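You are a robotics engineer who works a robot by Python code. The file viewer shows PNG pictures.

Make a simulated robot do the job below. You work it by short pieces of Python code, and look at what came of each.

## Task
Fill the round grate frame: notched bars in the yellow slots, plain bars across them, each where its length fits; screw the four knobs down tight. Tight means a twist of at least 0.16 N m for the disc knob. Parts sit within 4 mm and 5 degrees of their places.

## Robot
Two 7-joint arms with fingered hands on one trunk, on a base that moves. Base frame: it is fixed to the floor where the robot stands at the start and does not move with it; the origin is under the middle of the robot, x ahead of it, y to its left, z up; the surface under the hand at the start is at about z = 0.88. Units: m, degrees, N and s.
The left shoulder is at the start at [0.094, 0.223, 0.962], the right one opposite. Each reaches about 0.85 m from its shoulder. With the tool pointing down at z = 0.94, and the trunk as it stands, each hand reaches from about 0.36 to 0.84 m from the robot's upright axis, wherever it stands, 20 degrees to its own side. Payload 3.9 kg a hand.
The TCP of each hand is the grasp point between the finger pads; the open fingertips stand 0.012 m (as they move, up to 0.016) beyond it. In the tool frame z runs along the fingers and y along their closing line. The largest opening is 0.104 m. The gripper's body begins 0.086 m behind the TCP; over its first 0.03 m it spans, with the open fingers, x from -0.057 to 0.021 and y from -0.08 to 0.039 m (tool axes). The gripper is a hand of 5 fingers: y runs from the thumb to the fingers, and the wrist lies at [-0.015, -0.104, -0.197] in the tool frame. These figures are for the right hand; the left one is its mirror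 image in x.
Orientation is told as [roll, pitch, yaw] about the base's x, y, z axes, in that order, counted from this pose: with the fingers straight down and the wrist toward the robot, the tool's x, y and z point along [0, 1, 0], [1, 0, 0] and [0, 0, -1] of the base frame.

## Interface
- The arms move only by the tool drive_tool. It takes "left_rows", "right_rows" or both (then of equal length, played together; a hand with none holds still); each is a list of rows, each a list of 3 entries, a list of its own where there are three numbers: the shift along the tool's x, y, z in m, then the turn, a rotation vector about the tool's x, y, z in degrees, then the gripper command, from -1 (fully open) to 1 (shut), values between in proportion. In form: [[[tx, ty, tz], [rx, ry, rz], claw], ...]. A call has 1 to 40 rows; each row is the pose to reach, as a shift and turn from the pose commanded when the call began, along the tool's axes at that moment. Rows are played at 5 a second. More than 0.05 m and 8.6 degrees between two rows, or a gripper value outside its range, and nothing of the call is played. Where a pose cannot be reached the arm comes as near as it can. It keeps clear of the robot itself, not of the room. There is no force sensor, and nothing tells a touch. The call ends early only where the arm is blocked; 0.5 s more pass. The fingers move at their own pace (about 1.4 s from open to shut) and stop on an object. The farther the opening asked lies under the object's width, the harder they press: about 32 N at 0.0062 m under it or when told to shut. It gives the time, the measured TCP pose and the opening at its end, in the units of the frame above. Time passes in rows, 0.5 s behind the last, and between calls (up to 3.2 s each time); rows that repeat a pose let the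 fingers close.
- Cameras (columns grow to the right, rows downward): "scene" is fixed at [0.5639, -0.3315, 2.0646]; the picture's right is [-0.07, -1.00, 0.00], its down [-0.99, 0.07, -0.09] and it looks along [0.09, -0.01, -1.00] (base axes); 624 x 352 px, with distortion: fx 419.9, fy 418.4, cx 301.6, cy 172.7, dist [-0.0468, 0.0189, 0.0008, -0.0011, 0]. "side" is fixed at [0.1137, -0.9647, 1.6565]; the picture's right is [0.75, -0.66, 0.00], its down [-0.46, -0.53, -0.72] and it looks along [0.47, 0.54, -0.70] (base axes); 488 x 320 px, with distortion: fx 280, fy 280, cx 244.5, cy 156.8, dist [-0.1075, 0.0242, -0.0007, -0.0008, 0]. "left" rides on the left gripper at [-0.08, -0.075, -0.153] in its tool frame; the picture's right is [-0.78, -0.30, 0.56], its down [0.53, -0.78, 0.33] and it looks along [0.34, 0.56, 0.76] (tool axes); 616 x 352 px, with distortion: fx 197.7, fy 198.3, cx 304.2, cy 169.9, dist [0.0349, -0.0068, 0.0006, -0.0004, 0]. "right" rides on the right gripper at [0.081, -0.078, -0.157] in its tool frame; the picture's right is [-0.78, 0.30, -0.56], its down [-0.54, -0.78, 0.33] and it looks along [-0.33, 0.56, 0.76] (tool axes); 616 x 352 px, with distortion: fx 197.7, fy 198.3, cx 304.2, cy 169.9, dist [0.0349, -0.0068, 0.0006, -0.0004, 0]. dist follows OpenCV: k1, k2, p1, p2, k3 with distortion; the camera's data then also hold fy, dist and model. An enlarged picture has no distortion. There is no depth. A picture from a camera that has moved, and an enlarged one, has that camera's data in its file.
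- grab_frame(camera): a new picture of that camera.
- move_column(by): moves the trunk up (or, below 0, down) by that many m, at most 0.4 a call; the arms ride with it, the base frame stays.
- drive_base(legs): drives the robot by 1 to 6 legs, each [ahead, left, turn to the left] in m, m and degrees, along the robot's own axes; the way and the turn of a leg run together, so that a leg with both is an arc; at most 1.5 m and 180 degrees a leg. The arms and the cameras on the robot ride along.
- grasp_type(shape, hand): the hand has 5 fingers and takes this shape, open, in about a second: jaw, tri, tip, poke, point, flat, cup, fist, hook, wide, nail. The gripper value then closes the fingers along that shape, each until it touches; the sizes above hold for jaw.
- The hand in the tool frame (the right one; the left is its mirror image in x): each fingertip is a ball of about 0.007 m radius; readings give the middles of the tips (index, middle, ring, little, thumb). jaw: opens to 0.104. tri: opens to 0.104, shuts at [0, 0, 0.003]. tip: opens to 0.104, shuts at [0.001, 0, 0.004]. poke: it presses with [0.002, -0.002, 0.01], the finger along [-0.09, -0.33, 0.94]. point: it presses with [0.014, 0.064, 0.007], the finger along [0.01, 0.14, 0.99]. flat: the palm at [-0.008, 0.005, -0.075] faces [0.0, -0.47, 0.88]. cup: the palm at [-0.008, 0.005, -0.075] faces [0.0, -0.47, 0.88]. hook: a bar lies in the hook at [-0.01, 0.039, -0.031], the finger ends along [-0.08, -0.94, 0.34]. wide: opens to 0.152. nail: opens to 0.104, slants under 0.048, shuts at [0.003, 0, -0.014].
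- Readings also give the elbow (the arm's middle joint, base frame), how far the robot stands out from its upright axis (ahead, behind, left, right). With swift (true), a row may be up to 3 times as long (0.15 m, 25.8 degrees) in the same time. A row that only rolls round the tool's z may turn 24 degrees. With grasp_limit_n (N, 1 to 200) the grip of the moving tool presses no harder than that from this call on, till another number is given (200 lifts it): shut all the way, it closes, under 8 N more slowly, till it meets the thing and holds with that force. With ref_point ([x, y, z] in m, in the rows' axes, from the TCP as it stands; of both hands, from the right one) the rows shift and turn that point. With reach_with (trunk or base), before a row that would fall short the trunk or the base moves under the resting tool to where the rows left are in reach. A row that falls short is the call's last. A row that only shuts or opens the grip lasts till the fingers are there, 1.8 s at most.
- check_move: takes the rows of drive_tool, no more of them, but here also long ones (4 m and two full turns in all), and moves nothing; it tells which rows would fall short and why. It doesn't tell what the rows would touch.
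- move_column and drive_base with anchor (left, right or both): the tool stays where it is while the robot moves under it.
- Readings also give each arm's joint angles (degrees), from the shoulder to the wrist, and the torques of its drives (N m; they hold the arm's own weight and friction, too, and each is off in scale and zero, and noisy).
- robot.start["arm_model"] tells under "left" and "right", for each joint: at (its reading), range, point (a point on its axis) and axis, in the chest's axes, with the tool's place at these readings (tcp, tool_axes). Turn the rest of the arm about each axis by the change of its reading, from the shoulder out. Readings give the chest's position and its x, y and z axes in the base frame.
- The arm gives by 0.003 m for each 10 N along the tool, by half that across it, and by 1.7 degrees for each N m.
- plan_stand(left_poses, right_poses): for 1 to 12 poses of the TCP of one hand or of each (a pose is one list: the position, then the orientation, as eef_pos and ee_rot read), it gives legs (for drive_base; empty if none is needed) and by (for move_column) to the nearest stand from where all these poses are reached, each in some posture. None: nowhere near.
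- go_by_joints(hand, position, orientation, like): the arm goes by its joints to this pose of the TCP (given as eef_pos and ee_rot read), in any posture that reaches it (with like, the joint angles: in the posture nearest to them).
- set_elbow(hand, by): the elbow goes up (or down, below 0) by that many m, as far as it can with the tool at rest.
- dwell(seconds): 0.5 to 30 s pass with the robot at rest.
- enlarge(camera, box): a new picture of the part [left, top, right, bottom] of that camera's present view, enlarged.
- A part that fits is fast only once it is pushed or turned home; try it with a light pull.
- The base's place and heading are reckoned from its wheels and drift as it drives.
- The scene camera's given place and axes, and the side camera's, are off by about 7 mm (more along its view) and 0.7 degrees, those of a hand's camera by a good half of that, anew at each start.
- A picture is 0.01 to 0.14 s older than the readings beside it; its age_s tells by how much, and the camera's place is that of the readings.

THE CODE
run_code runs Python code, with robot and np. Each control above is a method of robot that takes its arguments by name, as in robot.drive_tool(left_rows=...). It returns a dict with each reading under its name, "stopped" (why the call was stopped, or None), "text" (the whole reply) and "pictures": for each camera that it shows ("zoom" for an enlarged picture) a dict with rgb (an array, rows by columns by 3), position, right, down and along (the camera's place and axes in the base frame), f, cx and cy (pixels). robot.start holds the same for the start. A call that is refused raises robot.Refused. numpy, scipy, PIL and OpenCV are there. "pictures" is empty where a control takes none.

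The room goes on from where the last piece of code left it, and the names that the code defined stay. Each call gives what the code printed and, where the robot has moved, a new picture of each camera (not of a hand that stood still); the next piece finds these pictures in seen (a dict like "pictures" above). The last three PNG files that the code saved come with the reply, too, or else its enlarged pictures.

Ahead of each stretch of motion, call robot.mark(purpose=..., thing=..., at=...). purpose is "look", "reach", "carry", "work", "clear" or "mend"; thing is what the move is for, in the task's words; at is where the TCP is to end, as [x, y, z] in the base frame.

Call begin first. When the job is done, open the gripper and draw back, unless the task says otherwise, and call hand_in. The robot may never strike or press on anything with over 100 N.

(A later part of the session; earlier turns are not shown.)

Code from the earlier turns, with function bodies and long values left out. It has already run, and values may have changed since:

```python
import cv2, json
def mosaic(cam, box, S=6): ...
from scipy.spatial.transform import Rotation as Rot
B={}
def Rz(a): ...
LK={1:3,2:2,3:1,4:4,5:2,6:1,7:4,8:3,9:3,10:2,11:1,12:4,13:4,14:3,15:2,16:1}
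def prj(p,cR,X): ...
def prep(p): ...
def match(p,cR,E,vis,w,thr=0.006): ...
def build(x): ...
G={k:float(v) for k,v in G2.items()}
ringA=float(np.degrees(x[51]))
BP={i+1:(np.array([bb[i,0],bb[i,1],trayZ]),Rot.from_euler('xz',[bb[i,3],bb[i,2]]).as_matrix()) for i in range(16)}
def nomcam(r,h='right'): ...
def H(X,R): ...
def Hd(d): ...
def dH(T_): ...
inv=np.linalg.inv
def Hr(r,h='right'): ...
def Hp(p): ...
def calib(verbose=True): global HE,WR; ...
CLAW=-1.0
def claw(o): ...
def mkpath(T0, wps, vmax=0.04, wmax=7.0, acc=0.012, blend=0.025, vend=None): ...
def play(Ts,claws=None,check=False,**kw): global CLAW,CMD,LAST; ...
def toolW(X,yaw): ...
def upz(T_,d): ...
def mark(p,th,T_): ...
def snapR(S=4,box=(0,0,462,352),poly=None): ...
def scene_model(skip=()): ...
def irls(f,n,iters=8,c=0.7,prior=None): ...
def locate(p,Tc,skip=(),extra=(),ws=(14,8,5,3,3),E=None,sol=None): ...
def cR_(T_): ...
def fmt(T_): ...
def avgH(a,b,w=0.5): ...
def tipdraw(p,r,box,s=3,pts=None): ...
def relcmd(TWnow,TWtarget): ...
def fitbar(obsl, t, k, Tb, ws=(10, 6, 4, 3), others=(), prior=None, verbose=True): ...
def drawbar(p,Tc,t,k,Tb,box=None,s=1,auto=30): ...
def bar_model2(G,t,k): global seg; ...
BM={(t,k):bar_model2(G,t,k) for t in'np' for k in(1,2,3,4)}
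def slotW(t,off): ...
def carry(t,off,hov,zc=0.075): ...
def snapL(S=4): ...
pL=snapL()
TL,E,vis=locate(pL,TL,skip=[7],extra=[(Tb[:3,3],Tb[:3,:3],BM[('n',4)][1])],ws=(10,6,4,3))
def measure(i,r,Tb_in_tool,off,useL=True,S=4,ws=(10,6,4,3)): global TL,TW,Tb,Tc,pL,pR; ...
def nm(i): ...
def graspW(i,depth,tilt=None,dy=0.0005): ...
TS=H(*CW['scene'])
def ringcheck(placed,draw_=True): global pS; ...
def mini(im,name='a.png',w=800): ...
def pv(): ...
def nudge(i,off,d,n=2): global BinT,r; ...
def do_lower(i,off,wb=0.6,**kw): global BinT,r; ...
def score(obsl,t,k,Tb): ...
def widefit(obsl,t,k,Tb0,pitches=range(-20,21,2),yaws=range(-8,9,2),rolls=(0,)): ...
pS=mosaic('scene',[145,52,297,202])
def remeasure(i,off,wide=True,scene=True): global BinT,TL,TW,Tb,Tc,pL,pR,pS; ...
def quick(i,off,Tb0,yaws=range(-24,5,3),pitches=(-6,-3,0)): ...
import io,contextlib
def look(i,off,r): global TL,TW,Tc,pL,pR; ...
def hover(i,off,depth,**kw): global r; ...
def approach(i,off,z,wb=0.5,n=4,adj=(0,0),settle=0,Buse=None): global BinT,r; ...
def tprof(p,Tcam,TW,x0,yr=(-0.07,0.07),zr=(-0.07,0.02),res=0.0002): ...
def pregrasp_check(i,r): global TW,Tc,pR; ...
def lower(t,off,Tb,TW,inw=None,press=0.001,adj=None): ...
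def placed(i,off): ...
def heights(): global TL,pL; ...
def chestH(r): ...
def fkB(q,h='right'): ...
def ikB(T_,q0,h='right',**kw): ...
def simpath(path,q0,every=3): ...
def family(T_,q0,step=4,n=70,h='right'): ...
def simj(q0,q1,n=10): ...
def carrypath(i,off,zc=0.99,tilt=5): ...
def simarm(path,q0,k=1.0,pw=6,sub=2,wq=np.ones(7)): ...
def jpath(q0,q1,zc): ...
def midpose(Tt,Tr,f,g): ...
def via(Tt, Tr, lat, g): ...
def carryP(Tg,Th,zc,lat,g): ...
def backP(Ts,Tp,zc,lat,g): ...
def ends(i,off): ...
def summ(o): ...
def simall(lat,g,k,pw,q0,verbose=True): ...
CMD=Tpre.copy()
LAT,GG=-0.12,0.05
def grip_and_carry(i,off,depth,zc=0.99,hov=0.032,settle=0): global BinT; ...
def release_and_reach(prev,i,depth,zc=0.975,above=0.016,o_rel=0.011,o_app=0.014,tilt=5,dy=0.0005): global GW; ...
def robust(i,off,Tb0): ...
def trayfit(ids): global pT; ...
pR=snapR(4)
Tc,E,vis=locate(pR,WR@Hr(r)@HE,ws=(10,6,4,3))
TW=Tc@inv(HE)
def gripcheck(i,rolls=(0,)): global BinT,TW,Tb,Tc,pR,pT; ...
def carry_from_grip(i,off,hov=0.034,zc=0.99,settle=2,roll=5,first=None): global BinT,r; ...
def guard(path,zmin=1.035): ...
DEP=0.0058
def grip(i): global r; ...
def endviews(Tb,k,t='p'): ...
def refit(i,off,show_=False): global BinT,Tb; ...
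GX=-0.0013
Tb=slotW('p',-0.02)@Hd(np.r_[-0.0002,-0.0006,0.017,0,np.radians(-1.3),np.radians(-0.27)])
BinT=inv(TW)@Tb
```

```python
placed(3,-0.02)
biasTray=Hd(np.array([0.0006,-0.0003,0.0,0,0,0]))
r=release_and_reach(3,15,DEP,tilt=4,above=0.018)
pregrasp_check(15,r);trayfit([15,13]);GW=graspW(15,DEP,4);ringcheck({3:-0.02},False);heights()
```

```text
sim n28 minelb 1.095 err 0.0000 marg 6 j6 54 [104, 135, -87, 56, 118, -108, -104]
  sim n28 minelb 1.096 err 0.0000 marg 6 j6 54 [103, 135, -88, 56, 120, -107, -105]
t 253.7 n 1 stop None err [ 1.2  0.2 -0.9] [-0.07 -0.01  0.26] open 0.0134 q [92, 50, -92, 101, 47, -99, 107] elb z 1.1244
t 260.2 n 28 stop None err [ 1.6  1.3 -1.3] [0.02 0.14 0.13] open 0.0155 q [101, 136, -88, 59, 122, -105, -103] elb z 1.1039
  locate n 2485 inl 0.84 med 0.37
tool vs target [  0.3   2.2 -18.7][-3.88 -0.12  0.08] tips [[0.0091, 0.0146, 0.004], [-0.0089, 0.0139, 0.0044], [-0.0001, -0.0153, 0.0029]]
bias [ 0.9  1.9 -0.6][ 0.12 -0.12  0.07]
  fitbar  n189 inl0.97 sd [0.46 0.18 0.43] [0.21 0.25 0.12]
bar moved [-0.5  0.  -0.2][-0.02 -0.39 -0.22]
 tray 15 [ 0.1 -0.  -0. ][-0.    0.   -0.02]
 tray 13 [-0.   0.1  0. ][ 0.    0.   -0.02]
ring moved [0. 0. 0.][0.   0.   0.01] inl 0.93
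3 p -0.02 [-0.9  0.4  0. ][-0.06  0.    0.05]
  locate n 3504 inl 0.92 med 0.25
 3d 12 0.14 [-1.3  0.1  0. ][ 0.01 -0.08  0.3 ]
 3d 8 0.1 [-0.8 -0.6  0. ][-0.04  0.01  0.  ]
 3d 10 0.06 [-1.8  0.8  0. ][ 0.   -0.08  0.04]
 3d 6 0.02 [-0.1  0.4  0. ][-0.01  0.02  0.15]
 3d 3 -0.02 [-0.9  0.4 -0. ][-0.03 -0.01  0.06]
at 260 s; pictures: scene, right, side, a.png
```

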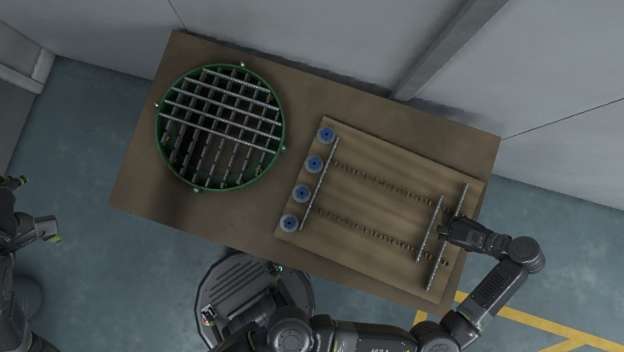

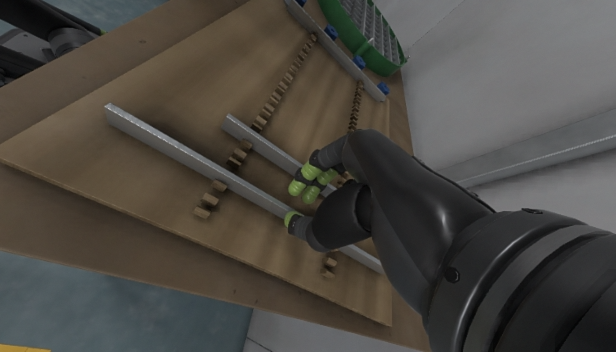

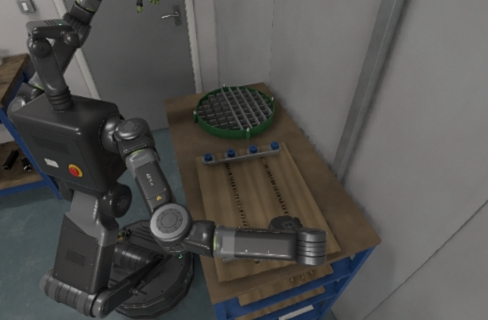

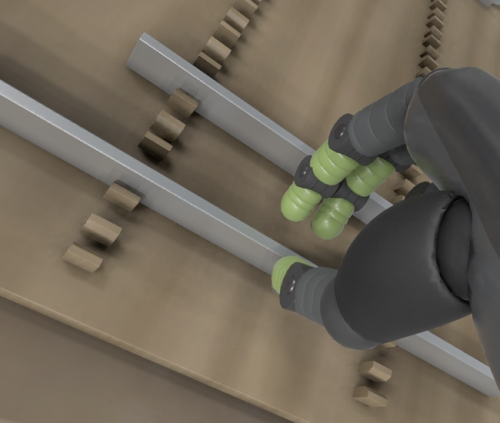

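```python
def grip_go(i,off,**kw):
    global GX
    grip(i);top=(BinT@[0,0,0.022,1])[:3];GX=BinT[0,3]
    if top[2]<-0.004 and abs(top[0])<0.003: carry_from_grip(i,off,**kw)
    else: print('GRIP NOT OK')
grip_go(15,-0.06,hov=0.030,roll=6,settle=3)
```

```text
t 262.8 n 5 stop None err [ 1.2 -0.9  0.8] [0.14 0.02 0.18] open 0.0008 q [103, 135, -91, 56, 120, -105, -106] elb z 1.0952
[[0.0087, 0.0069, 0.0035], [-0.0094, 0.0073, 0.0032], [-0.0003, -0.0059, 0.0024]]
  locate n 1977 inl 0.84 med 0.33
tool vs target [-0.9 -2.8  0.7][ 0.12 -0.    0.13]
  fitbar  n149 inl0.95 n269 inl0.86 sd [0.04 0.04 0.05] [0.12 0.03 0.01]
bar in tool [ 0.8295  0.6455 14.7384] [0. 0. 0.][ 5.54  0.08 -0.12] top centre in tool [ 0.8  2.8 -7.2]
  sim n36 minelb 1.096 err 0.0000 marg 4 j6 56 [86, 48, -79, 108, 44, -110, 103]
  sim n36 minelb 1.097 err 0.0000 marg 5 j6 56 [90, 49, -85, 108, 47, -107, 105]
t 270.7 n 36 stop None err [-0.  -2.9  1.8] [ 0.15  0.02 -0.22] open 0.0004 q [86, 49, -80, 108, 45, -109, 104] elb z 1.1079
[[0.0077, 0.0056, 0.0045], [-0.0075, 0.0071, 0.0041], [0.0002, -0.0062, 0.0021]]
  locate n 2395 inl 0.88 med 0.41
dev tool [1.3 1.5 0.5][ 0.02 -0.05  0.06]
  locate n 2922 inl 0.87 med 0.27
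  fitbar  n69 inl0.39 n186 inl0.52 n219 inl0.95 sd [0.08 0.07 0.19] [0.17 0.08 0.02]
per camera pitch,yaw  R[-2.4   2.46] L[-2.57  3.17] S[-1.45  3.05]
bar vs slot [-0.1 -2.1 26.9][-1.26 -2.55  2.97]
bar in tool [ 1.3395 -1.0638 14.3499] [0. 0. 0.][ 6.99 -2.44 -3.05] bias [ 1.2 -1.4  2.3][ 0.18 -0.02 -0.16]
  371 [-0.4 -1.6 21.3][-1.37 -0.33  3.18]
  363 [-0.2 -1.6 21.5][-1.44 -1.07  3.11]
  332 [ 0.1 -2.  27.1][-1.16 -3.17  2.9 ]
  fitbar  n102 inl0.54 n196 inl0.61 n228 inl0.94 sd [0.07 0.06 0.18] [0.15 0.08 0.02]
bar vs slot [-0.5 -1.5 20.4][-1.29 -0.02  3.2 ] in tool [ 1.7 -1.2 20.9]
at 271 s; pictures: scene, right, side, a.png
```

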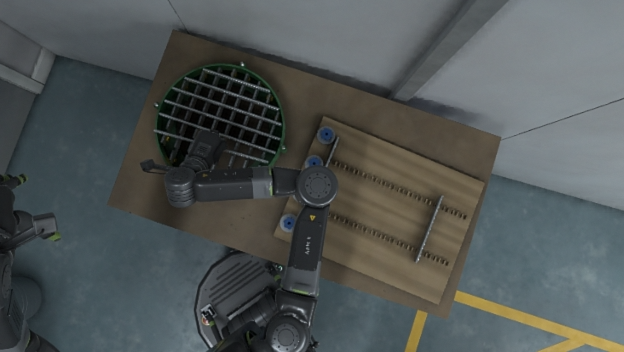

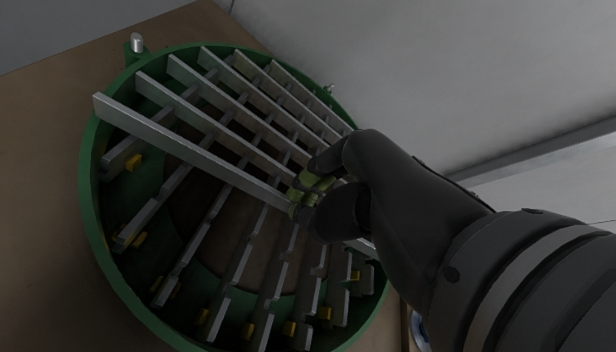

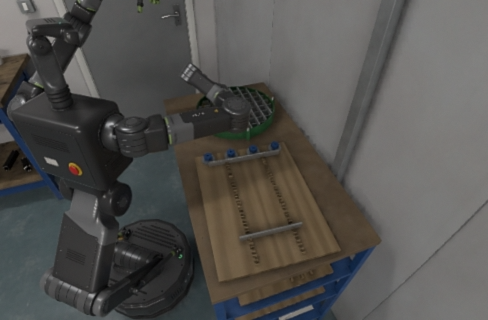

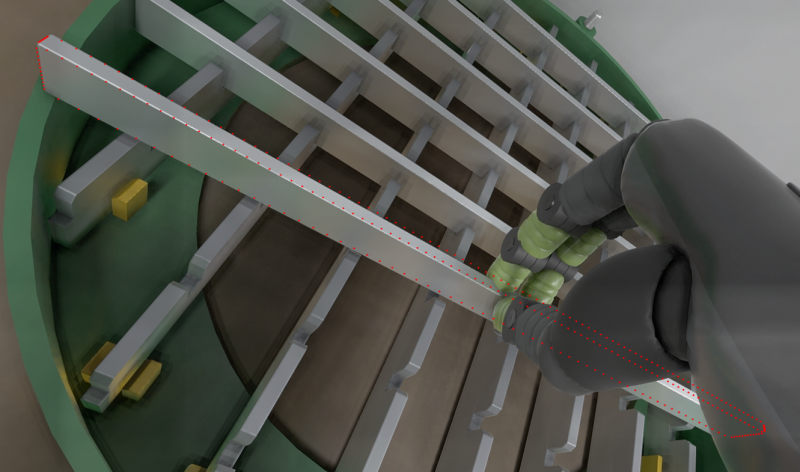

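```python
def gridfit(i,off,B0,ob=None):
    global Tb,BinT
    t,k=B[i]['t'],LK[i];ob=ob or [(pR,Tc,1),(pL,TL,0.6),(pS,TS,0.6)];out=[];pv_=H([0,0,0.012],np.eye(3));oth=scene_model([i])[1]
    for ya in np.arange(-6,6.1,1.0):
        for pi_ in(-3,-2,-1,0,1,2,3):
            T_=TW@B0@pv_@Hd(np.r_[0,0,0,0,np.radians(pi_),np.radians(ya)])@inv(pv_)
            T_=fitbar(ob,t,k,T_,ws=(10,6,3),prior=[0.0003,0.0007,0.0003,0.02,0.01,0.01],verbose=False);out.append((score(ob,t,k,T_),T_))
    out.sort(key=lambda z:-z[0])
    for s_,T_ in out[:3]: print(' ',s_,fmt(inv(slotW(t,off))@T_))
    Tb=fitbar(ob,t,k,out[0][1],ws=(4,3),others=oth);BinT=inv(TW)@Tb;s=''
    for nm_,o in zip('RLS',ob):
        T_=fitbar([o],t,k,Tb,ws=(8,5,3),prior=[0.0003,0.0003,0.0001,0.003,0.003,0.01],verbose=False,others=oth);s+=' '+nm_+str(np.round(np.degrees(dH(inv(slotW(t,off))@T_)[4:]),2))
    print('per camera',s);print('bar vs slot',fmt(inv(slotW(t,off))@Tb),'in tool',np.round(BinT[:3,3]*1e3,1),fmt(H(np.zeros(3),BinT[:3,:3]@np.diag([-1,1,-1]))))
B0=H([0.0008,-0.0005,0.0152],Rot.from_euler('x',6.5,degrees=True).as_matrix()@np.diag([-1,1,-1]))
gridfit(15,-0.06,B0);endviews(Tb,2);mini(drawbar(pR,Tc,'p',2,Tb,auto=60),'b.png')
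```

```text
333 [ 0.1 -1.9 25.5][-1.3  -2.77  2.94]
  333 [ 0.1 -2.1 26.8][-1.4  -2.33  2.99]
  326 [ 1.  -2.1 27.8][-1.32 -1.33  3.08]
  fitbar  n60 inl0.33 n192 inl0.54 n218 inl0.92 sd [0.09 0.07 0.2 ] [0.17 0.1  0.02]
per camera  R[-2.06  1.47] L[-2.78  3.  ] S[-1.78  3.02]
bar vs slot [-0.  -1.9 25.1][-1.29 -2.76  2.94] in tool [ 1.3 -1.1 16.1] [0. 0. 0.][ 7.02 -2.65 -3.03]
at 271 s; pictures: a.png, b.png
```

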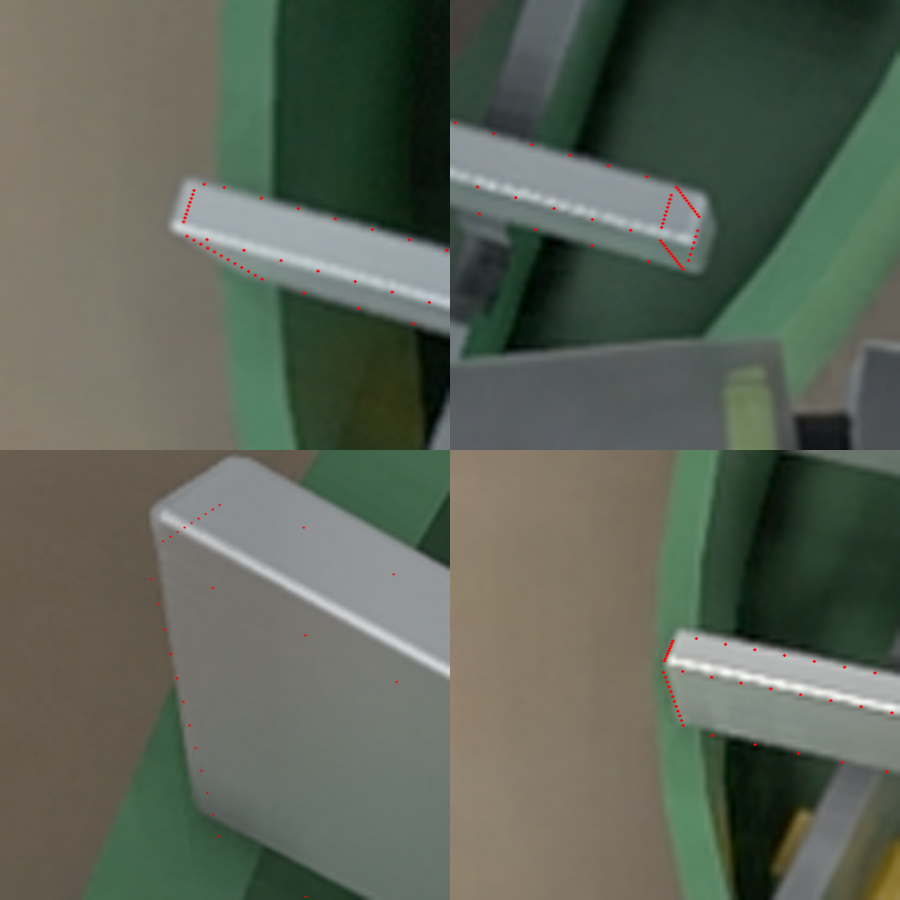

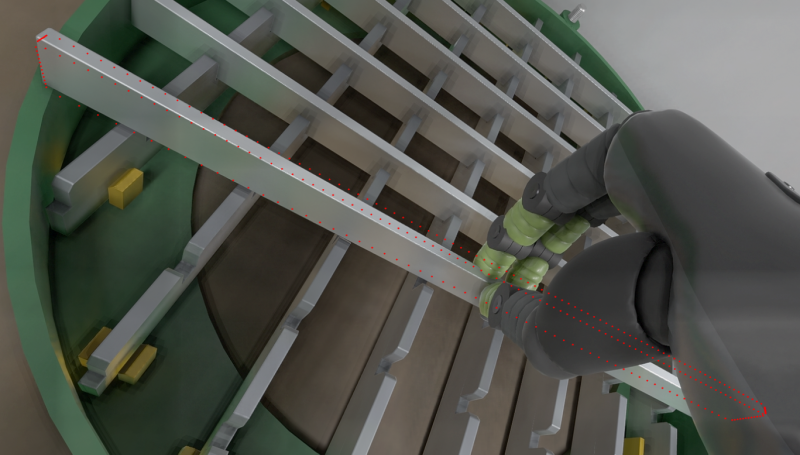

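```python
ob=[(pR,Tc,1),(pL,TL,0.6),(pS,TS,0.6)];out=[]
for z in np.arange(0.012,0.031,0.003):
    for pi_ in(-2,-1,0,1,2,3,4):
        for ro in(-8,0,8):
            T_=slotW('p',-0.06)@Hd(np.r_[0,-0.0015,z,np.radians([ro,pi_,3.1])])
            T_=fitbar(ob,'p',2,T_,ws=(10,6,3),prior=[0.001,0.001,0.001,0.05,0.01,0.01],verbose=False);out.append((score(ob,'p',2,T_),T_))
out.sort(key=lambda z:-z[0])
for s_,T_ in out[:4]: print(' ',s_,fmt(inv(slotW('p',-0.06))@T_))
Tb=fitbar(ob,'p',2,out[0][1],ws=(4,3));BinT=inv(TW)@Tb;print('top centre in tool',np.round((BinT@[0,0,0.022,1])[:3]*1e3,1))
endviews(Tb,2);mini(drawbar(pR,Tc,'p',2,Tb,auto=60),'b.png')
```

```text
537 [-0.6 -1.2 16.8][-1.36  1.46  3.35]
  537 [-0.6 -1.2 16.9][-1.35  1.46  3.35]
  537 [-0.6 -1.2 16.9][-1.35  1.46  3.35]
  537 [-0.6 -1.2 16.9][-1.35  1.46  3.35]
  fitbar  n163 inl0.91 n207 inl0.85 n229 inl0.92 sd [0.06 0.05 0.09] [0.11 0.05 0.02]
top centre in tool [1.3 1.5 2.6]
at 271 s; pictures: a.png, b.png
```

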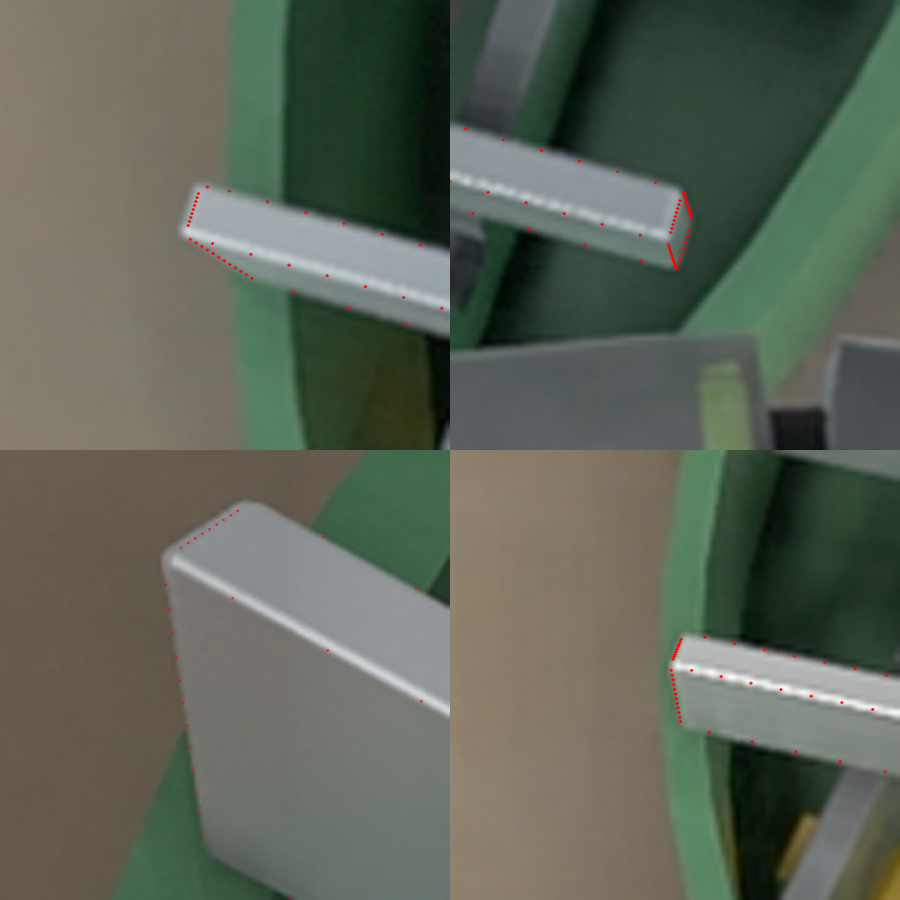

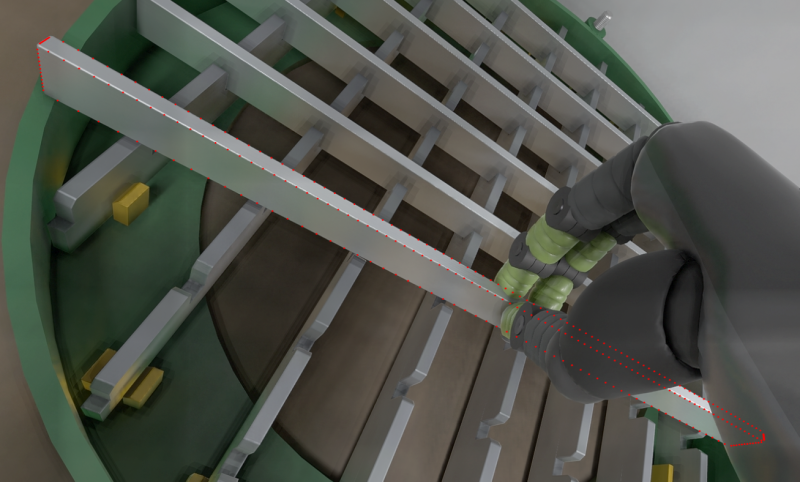

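```python
Tn=upz(CMD,-0.0092);mark('mend',nm(15),Tn)
o9=claw(0.010)
r=play([CMD.copy(),avgH(CMD,Tn,0.4),avgH(CMD,Tn,0.85),Tn,Tn],[o9,o9,o9,o9,1.0]);print(np.array(r['right_fingertips'])[[0,1,4]].tolist())
def look2(i,off,r,Tb0,zs=(0,),ps=(0,),ys=(0,),xs=(0,)):
    global pR,pL,pS,Tc,TL,TW,Tb,BinT
    t,k=B[i]['t'],LK[i];ex=[(Tb0[:3,3],Tb0[:3,:3],BM[(t,k)][1])]
    pR=snapR();Tc,_,_=locate(pR,WR@Hr(r)@HE,skip=[i],extra=ex,ws=(10,6,4,3));TW=Tc@inv(HE)
    pL=snapL();TL,_,_=locate(pL,TL,skip=[i],extra=ex,ws=(8,5,3));pS=mosaic('scene',[145,52,297,202]);prep(pS)
    ob=[(pR,Tc,1),(pL,TL,0.6),(pS,TS,0.6)];out=[]
    def tr(T0,xs,zs,ps,ys):
        for x_ in xs:
            for z in zs:
                for p_ in ps:
                    for y_ in ys:
                        T_=fitbar(ob,t,k,T0@Hd(np.r_[x_,0,z,0,np.radians(p_),np.radians(y_)]),ws=(10,6,3),prior=[0.0005,0.001,0.001,0.03,0.01,0.01],verbose=False);out.append((score(ob,t,k,T_),T_))
        out.sort(key=lambda z:-z[0]);return out[0][1]
    T_=tr(Tb0,xs,zs,ps,ys);T_=tr(T_,(-0.002,0,0.002),(-0.003,0,0.003),(-1.2,0,1.2),(0,))
    Tb=fitbar(ob,t,k,T_,ws=(4,3),others=scene_model([i])[1]);BinT=inv(TW)@Tb
    print('score',out[0][0],'bar vs slot',fmt(inv(slotW(t,off))@Tb),'top in tool',np.round((BinT@[0,0,0.022,1])[:3]*1e3,1),fmt(H(np.zeros(3),BinT[:3,:3]@np.diag([-1,1,-1]))),'bias',fmt(inv(WR@CMD)@TW))
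    mini(drawbar(pR,Tc,t,k,Tb,auto=60))
look2(15,-0.06,r,Tb,ys=(-2,0,2))
```

```text
t 273.8 n 5 stop None err [-0.8 -1.7  1.3] [ 0.15 -0.08 -0.22] open 0.0007 q [85, 49, -80, 108, 44, -108, 104] elb z 1.1007
[[0.0096, 0.0056, 0.0041], [-0.0097, 0.0063, 0.0047], [0.0002, -0.0062, 0.0021]]
  locate n 2392 inl 0.86 med 0.41
  locate n 2925 inl 0.87 med 0.26
  fitbar  n142 inl0.94 n216 inl0.88 n225 inl0.95 sd [0.06 0.05 0.1 ] [0.11 0.05 0.02]
score 537 bar vs slot [ 0.  -1.2 17.5][-1.44  1.46  3.52] top in tool [ 0.6  2.5 -6.5] [0. 0. 0.][ 7.16  1.77 -3.37] bias [ 1.3 -1.4  1.6][ 0.17 -0.19 -0.19]
at 274 s; pictures: scene, right, side, a.png
```

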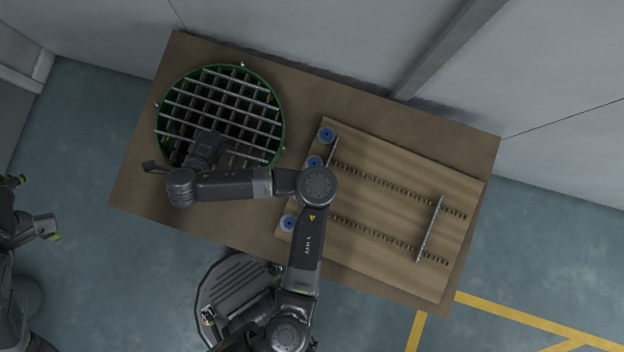

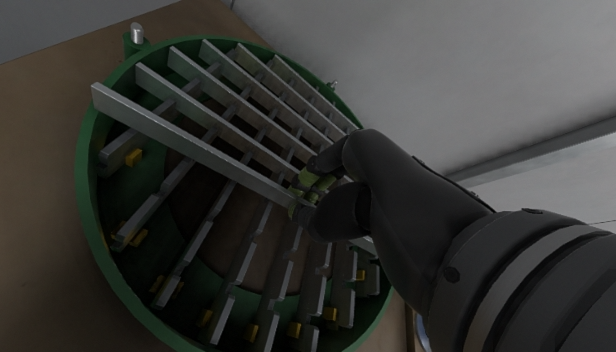

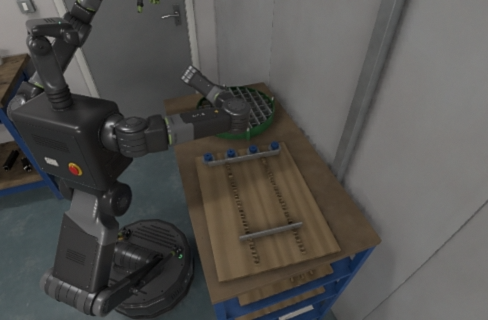

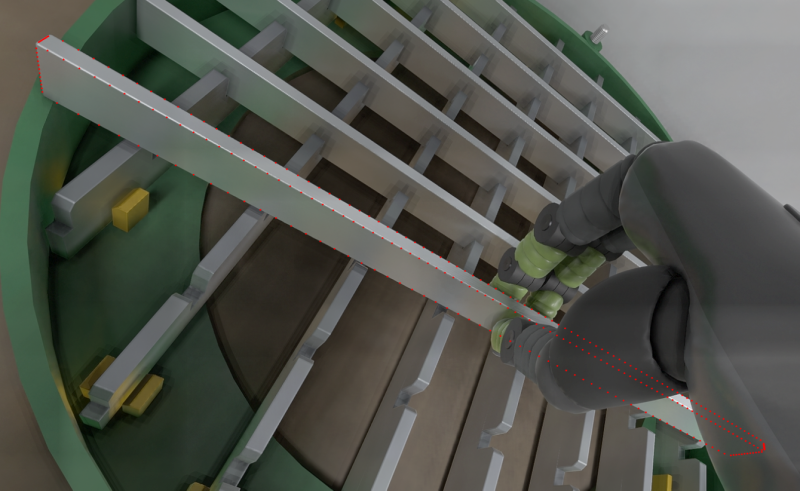

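```python
Bu=BinT@Hd(np.r_[0,0,0,0,np.radians(-0.7),np.radians(-1.0)])
Tt=relcmd(TW,upz(slotW('p',-0.06),0.0245)@inv(Bu));T1=upz(CMD,0.005)
path=[avgH(CMD,T1,0.5),T1]+[avgH(T1,Tt,s) for s in(0.25,0.6,0.88,1,1)]
mark('mend',nm(15),Tt);r=play(path);print(np.array(r['right_fingertips'])[[0,1,4]].tolist())
look2(15,-0.06,r,WR@Hr(r)@Bu,ys=(-3,-1.5,0,1.5,3),ps=(-1.5,0,1.5))
```

```text
t 275.4 n 7 stop None err [-0.7 -0.6 -0.5] [ 0.29  0.05 -0.27] open 0.0008 q [86, 47, -80, 107, 44, -112, 105] elb z 1.1015
[[0.0076, 0.0063, 0.0038], [-0.0097, 0.0063, 0.0047], [-0.0002, -0.0068, 0.0013]]
  locate n 2467 inl 0.87 med 0.42
  locate n 2880 inl 0.85 med 0.26
  fitbar  n144 inl0.93 n194 inl0.87 n228 inl0.94 sd [0.06 0.05 0.09] [0.11 0.04 0.02]
score 517 bar vs slot [ 0.3  0.4 25.1][-0.43  0.5  -0.02] top in tool [ 0.3  2.7 -6.2] [0. 0. 0.][ 7.52  1.28 -2.31] bias [ 1.4 -1.   0.7][ 0.24  0.02 -0.24]
at 275 s; pictures: scene, right, side, a.png
```

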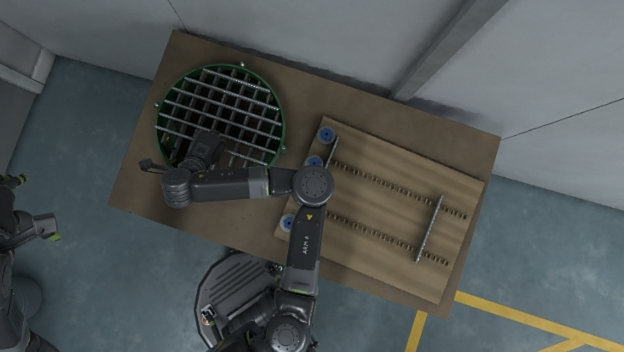

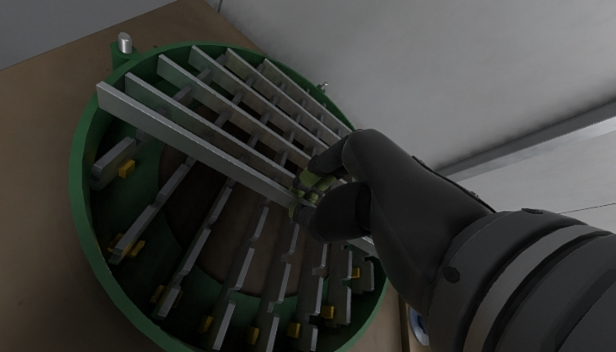

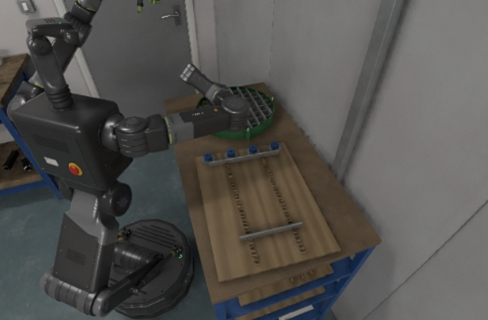

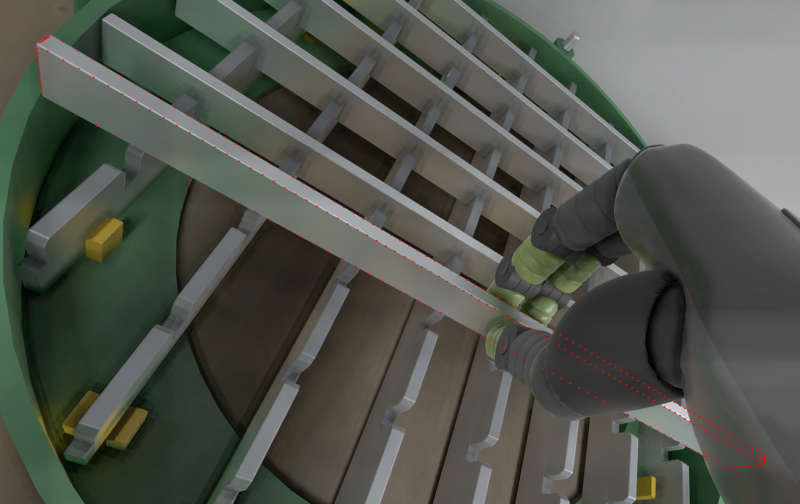

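```python
biasRing=Hd(np.array([0.0016,-0.0008,0.0,np.radians(0.05),np.radians(-0.1),0]))
do_lower(15,-0.06,wb=0.2,adj=[0.0002,-0.0002],press=0.0003)
```

```text
t 277.2 n 7 stop None err [ 0.6 -0.1 -0.8] [-0.    0.3  -0.14] open 0.0007 q [85, 47, -84, 107, 42, -110, 107] elb z 1.0987
  locate n 2250 inl 0.86 med 0.47
dev tool [ 1.  -0.3  1.1][ 0.08 -0.16 -0.01]
  fitbar  n134 inl0.98 sd [0.42 0.36 0.6 ] [0.22 0.26 0.16]
slip [-0.3 -1.   1.6][ 0.23 -0.79 -0.94]
bar vs slot [-0.2 -0.2  1.5][ 0.36 -0.64 -0.97]
bar in tool [ 0.9451 -0.9949 13.8402] [0. 0. 0.][ 7.29  0.44 -1.42] bias [ 1.6 -0.5  0.4][ 0.08  0.14 -0.14]
at 277 s; pictures: scene, right, side, a.png
```

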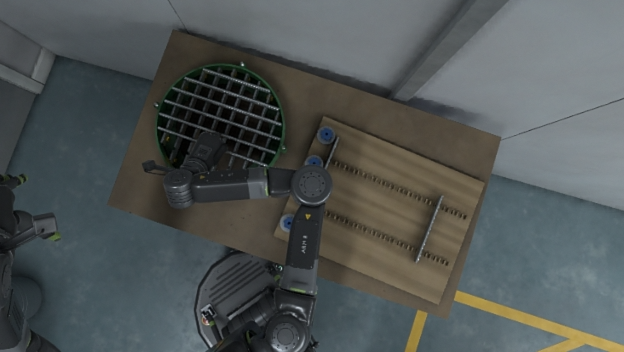

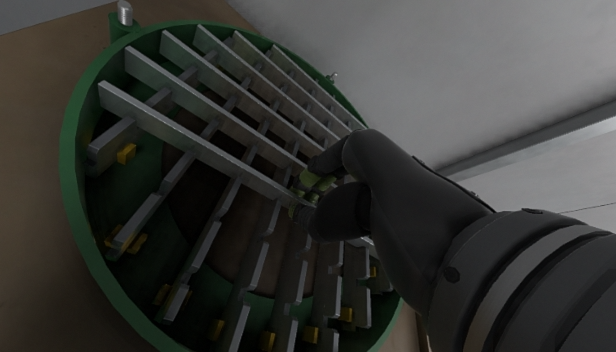

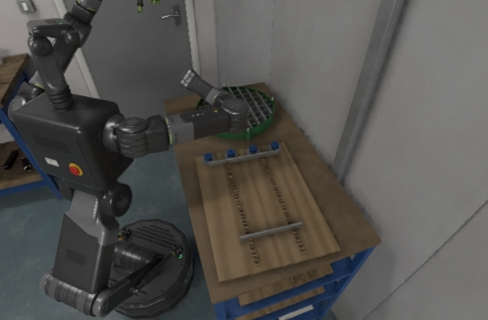

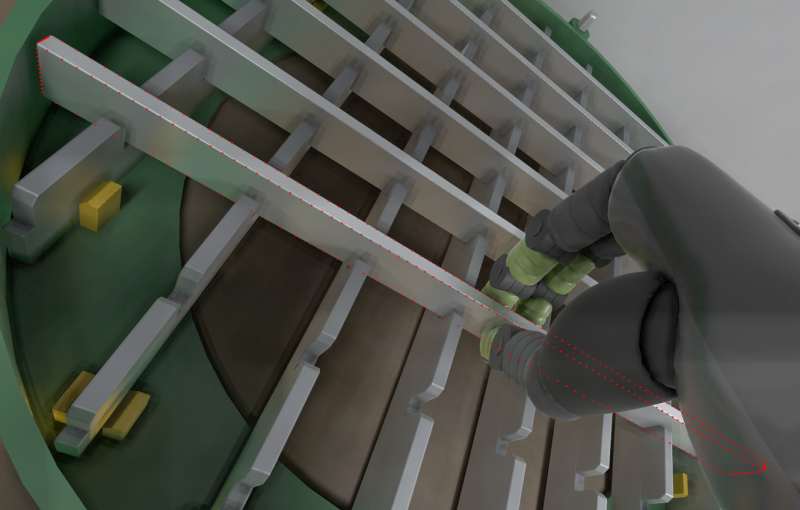

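```python
placed(15,-0.06)
biasTray=Hd(np.array([0.0,-0.0005,0.0004,0,0,0]))
r=release_and_reach(15,1,DEP,tilt=4,above=0.018,dy=0.0)
pregrasp_check(1,r);ringcheck({15:-0.06},False);heights()
```

```text
sim n20 minelb 1.098 err 0.0000 marg 3 j6 54 [93, 121, -92, 115, 119, -56, -48]
  sim n20 minelb 1.100 err 0.0000 marg 4 j6 54 [96, 121, -94, 115, 117, -57, -47]
t 278.3 n 1 stop None err [-0.  -0.7 -1.6] [-0.    0.3  -0.14] open 0.0106 q [85, 47, -83, 107, 42, -110, 107] elb z 1.0987
t 283.3 n 20 stop None err [-0.7  0.8  0.6] [0.12 0.14 0.11] open 0.0157 q [96, 121, -93, 116, 116, -57, -46] elb z 1.1278
  locate n 2833 inl 0.9 med 0.33
tool vs target [ -1.3   1.5 -17.8][-3.85 -0.02  0.15] tips [[0.0081, 0.0138, 0.0042], [-0.0086, 0.0139, 0.004], [-0.0005, -0.0147, 0.0023]]
bias [-1.3  1.   0.7][ 0.15 -0.03  0.15]
  fitbar  n196 inl0.96 sd [0.32 0.18 0.41] [0.21 0.27 0.13]
bar moved [-0.3  0.4 -0.7][ 0.42 -0.23 -0.18]
ring moved [0. 0. 0.][0.   0.   0.02] inl 0.92
15 p -0.06 [0.  0.3 0. ][-0.08  0.   -0.28]
  locate n 3651 inl 0.93 med 0.25
 3d 12 0.14 [-1.3  0.1 -0. ][ 0.01 -0.07  0.3 ]
 3d 8 0.1 [-0.8 -0.6  0. ][-0.05  0.    0.  ]
 3d 10 0.06 [-1.8  0.8  0. ][-0.02 -0.07  0.04]
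 3d 6 0.02 [-0.1  0.4  0. ][-0.02  0.01  0.15]
 3d 3 -0.02 [-0.9  0.4 -0. ][-0.06 -0.02  0.05]
 3d 15 -0.06 [0.1 0.3 0. ][-0.05 -0.01 -0.27]
at 283 s; pictures: scene, right, side, a.png
```

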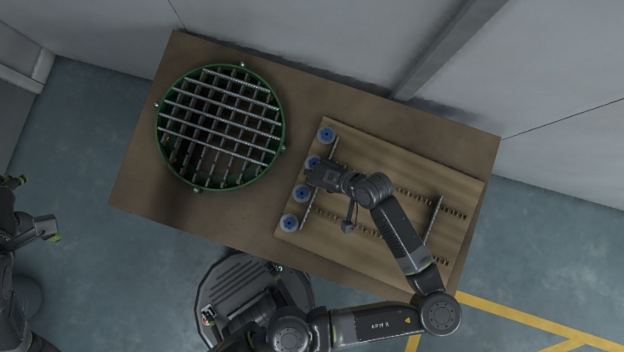

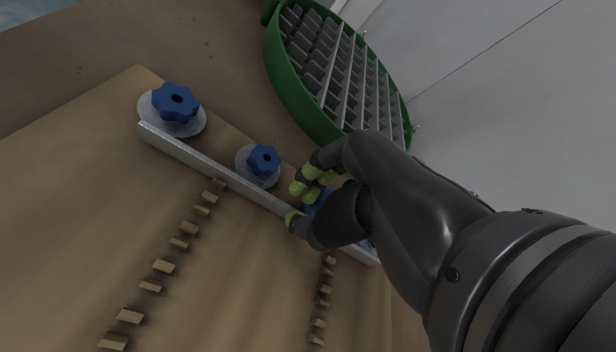

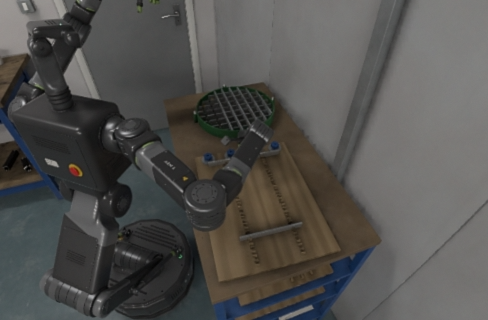

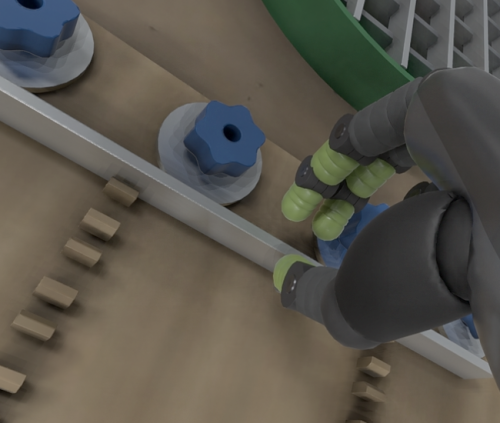

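```python
def grip(i,wb=0.5):
    global r,GX
    TWe=WR@CMD@avgH(inv(WR@CMD)@TW,biasTray,wb)
    Tg=relcmd(TWe,GW);dn=[avgH(CMD,Tg,s) for s in(0.25,0.6,0.88,1)]
    mark('reach',nm(i),Tg);r=play(dn+[Tg],[CLAW]*4+[1.0]);print(np.array(r['right_fingertips'])[[0,1,4]].tolist());gripcheck(i,rolls=(0,-4));GX=BinT[0,3]
    print('bar moved',fmt(inv(H(*BP[i]))@Tb),'bias',fmt(inv(WR@CMD)@TW))
GW=graspW(1,0.0062,6,0.0005);grip(1)
```

```text
t 285.5 n 5 stop None err [ 0.6 -1.4  0.8] [-0.1   0.12  0.19] open 0.003 q [97, 122, -98, 115, 118, -54, -51] elb z 1.1187
[[0.0069, 0.0067, 0.0041], [-0.0106, 0.0054, 0.0045], [-0.0009, -0.0072, 0.0021]]
  locate n 2636 inl 0.87 med 0.33
tool vs target [ 0.2 -1.5  0.4][-0.21  0.08  0.15]
  fitbar  n153 inl0.93 n187 inl0.77 sd [0.05 0.05 0.08] [0.13 0.05 0.02]
bar in tool [-0.4444 -1.167  15.1291] [0. 0. 0.][ 5.3   0.02 -0.08] top centre in tool [-0.4  0.9 -6.8]
bar moved [ 0.2 -0.5 -0.6][ 1.06  0.11 -0.06] bias [-0.4 -1.4  1. ][-0.13  0.07  0.23]
at 286 s; pictures: scene, right, side, a.png
```

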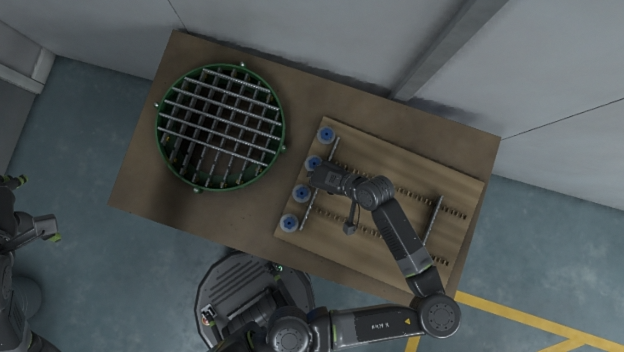

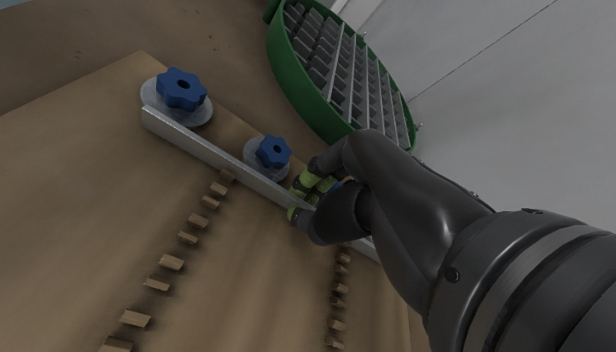

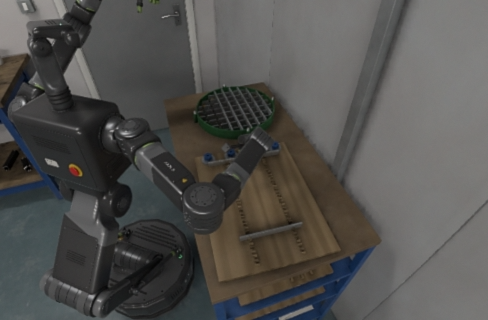

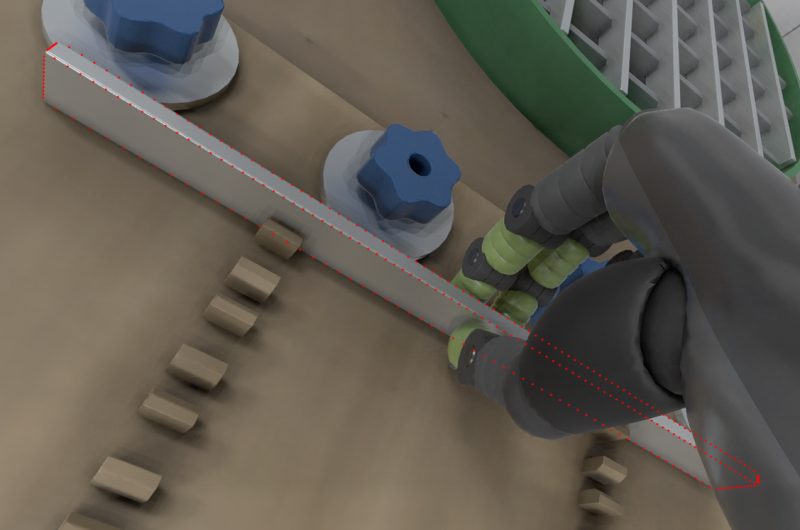

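```python
def carry2(i,off,hov=0.032,zc=0.99,settle=2,roll=6.5,dy=0.0):
    global BinT,r
    pv_=H([0,0,0.013],np.eye(3));cur=np.degrees(dH(H(np.zeros(3),BinT[:3,:3]@np.diag([-1,1,-1])))[3])
    BinT=BinT@pv_@Hd(np.r_[0,0,0,np.radians(cur-max(roll,cur)),0,np.radians(1.5)])@inv(pv_)
    Th=inv(WR)@upz(slotW('p',off),hov)@inv(BinT)@inv(biasRing)
    T0=CMD@H([0,dy,0],np.eye(3));pre=[upz(T0,0.002),upz(T0,0.006)]
    path=pre+carryP(pre[-1],Th,zc,LAT,GG)+[Th]*settle;guard(path);mark('carry',nm(i),Th);r=play(path);print(np.array(r['right_fingertips'])[[0,1,4]].tolist())
    look2(i,off,r,WR@Hr(r)@BinT,zs=(-0.006,0),ys=(-5,-3,-1.5,0,1.5,3),ps=(-1.5,0,1.5))
carry2(1,-0.10)
```

```text
sim n27 minelb 1.112 err 0.0031 marg 0 j6 54 [90, 45, -83, 112, 48, -114, 111]
  sim n27 minelb 1.118 err 0.0000 marg 1 j6 54 [95, 46, -90, 112, 51, -111, 114]
t 292.2 n 27 stop None err [-1.   0.4 -0.7] [ 0.2  -0.   -0.18] open 0.0005 q [102, 46, -99, 113, 56, -107, 118] elb z 1.1621
[[0.009, 0.0063, 0.0032], [-0.0077, 0.0063, 0.0045], [0.0016, -0.0066, 0.0022]]
  locate n 1999 inl 0.67 med 0.68
  locate n 3128 inl 0.89 med 0.26
  fitbar  n163 inl0.91 n190 inl0.89 n152 inl0.91 sd [0.06 0.05 0.08] [0.12 0.05 0.03]
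score 457 bar vs slot [-1.2  0.5 31.5][-2.16  1.2  -1.89] top in tool [ 2.6  1.9 -7. ] [0. 0. 0.][8.44 0.65 1.05] bias [-0.7 -0.4  0.9][ 0.28  0.46 -0.64]
at 292 s; pictures: scene, right, side, a.png
```

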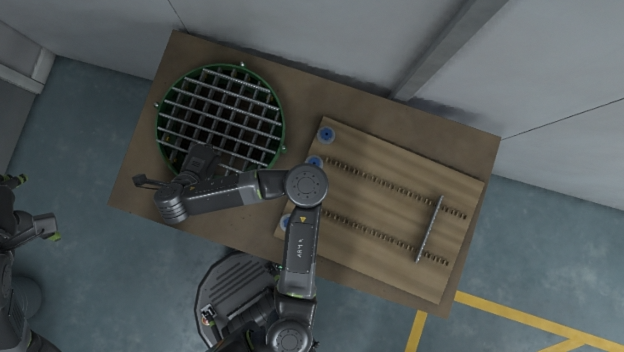

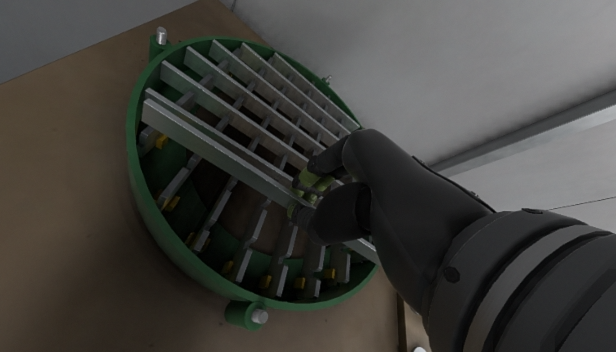

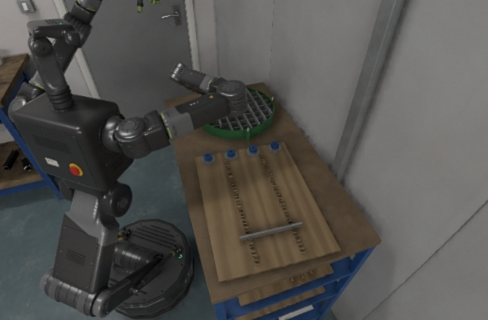

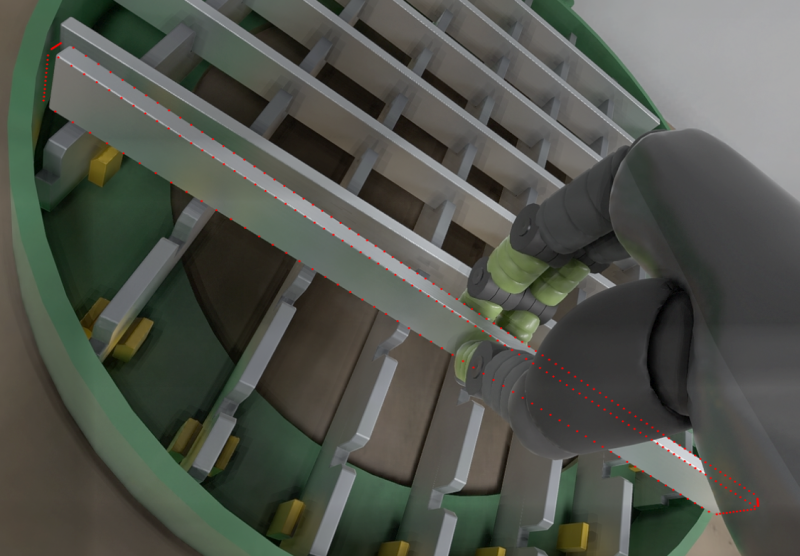

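```python
_locate=locate
def inl(p,Tc_,E,vis):
    i,uv,n=match(p,cR_(Tc_),E,vis,3);return int((np.abs(((prj(p,cR_(Tc_),E[i,:3])-uv)*n).sum(1))<0.8).sum())
def locate(p,Tc_,skip=(),extra=(),ws=(10,6,4,3),E=None,sol=None):
    E,sol=scene_model(skip);out=[]
    with contextlib.redirect_stdout(io.StringIO()):
        for d in((0,0),(0.002,0),(-0.002,0),(0,0.002),(0,-0.002)):
            for w_ in(ws,(5,3,3)):
                T_,E,vis=_locate(p,Tc_@Hd(np.r_[d,0,0,0,0]),extra=extra,ws=w_,E=E,sol=sol);out.append((inl(p,T_,E,vis),T_,vis))
    s_,T_,vis=max(out,key=lambda z:z[0]);print('  locate inliers',s_,'of starts',sorted(o[0] for o in out)[::3]);return T_,E,vis
look2(1,-0.10,r,Tb,xs=(0,0.003),ys=(-0.5,0,0.5),ps=(-1,0,1))
```

```text
locate inliers 2040 of starts [646, 763, 1112, 2040]
  locate inliers 2736 of starts [2720, 2730, 2731, 2736]
  fitbar  n161 inl0.99 n186 inl0.90 n154 inl0.88 sd [0.05 0.05 0.08] [0.12 0.05 0.03]
score 465 bar vs slot [-1.2  0.6 30.8][-1.93  1.62 -1.87] top in tool [ 0.1  2.  -6.7] [0. 0. 0.][8.35 1.54 0.52] bias [ 1.6 -0.6  1.3][ 0.15 -0.06 -0.14]
at 292 s; pictures: a.png
```

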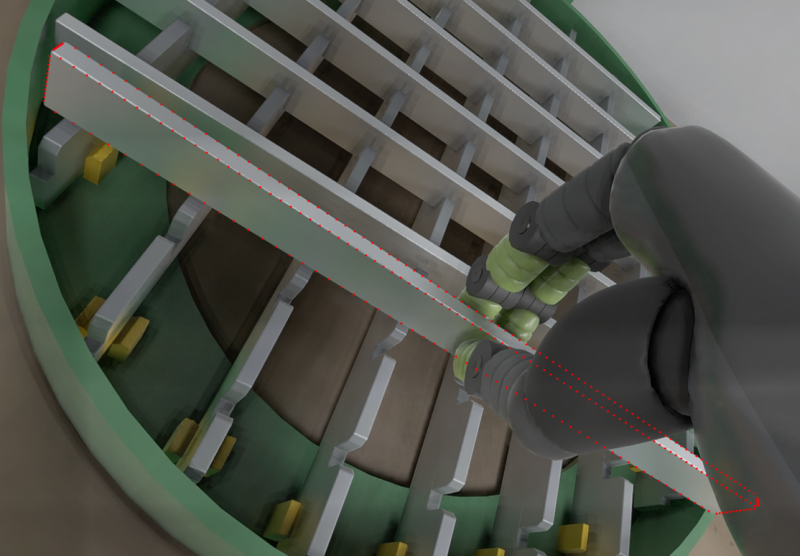

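```python
def approach2(i,off,z,n=4,adj=(0,0),wb=0.2):
    global r
    TWe=WR@CMD@avgH(inv(WR@CMD)@TW,biasRing,wb)
    T_=upz(slotW('p',off),z);T_[:3,3]+=Rz(ringA)@np.r_[adj,0];Tt=relcmd(TWe,T_@inv(BinT))
    path=[avgH(CMD,Tt,s) for s in (1-np.cos(np.pi*(np.arange(n)+1)/n))/2]
    mark('carry',nm(i),Tt);r=play(path);look2(i,off,r,WR@Hr(r)@Hd(np.r_[0.0015,0,0,0,0,0])@BinT,ys=(-2,-1,0,1,2),ps=(-1,0,1))
approach2(1,-0.10,0.0245,adj=(0.001,0))
```

```text
t 293.4 n 4 stop None err [ 0.3 -0.5 -0. ] [ 0.13 -0.12  0.11] open 0.0002 q [102, 45, -100, 113, 54, -108, 117] elb z 1.1561
  locate inliers 1933 of starts [927, 1063, 1923, 1933]
  locate inliers 2735 of starts [2721, 2725, 2727, 2735]
  fitbar  n163 inl0.96 n188 inl0.89 n197 inl0.66 sd [0.05 0.05 0.08] [0.12 0.05 0.02]
score 456 bar vs slot [-0.1  1.3 25. ][ 0.07 -0.15  0.29] top in tool [ 0.3  2.  -6.5] [0. 0. 0.][8.29 1.47 0.06] bias [ 1.7 -0.3  0.3][ 0.12 -0.12  0.03]
at 293 s; pictures: scene, right, side, a.png
```

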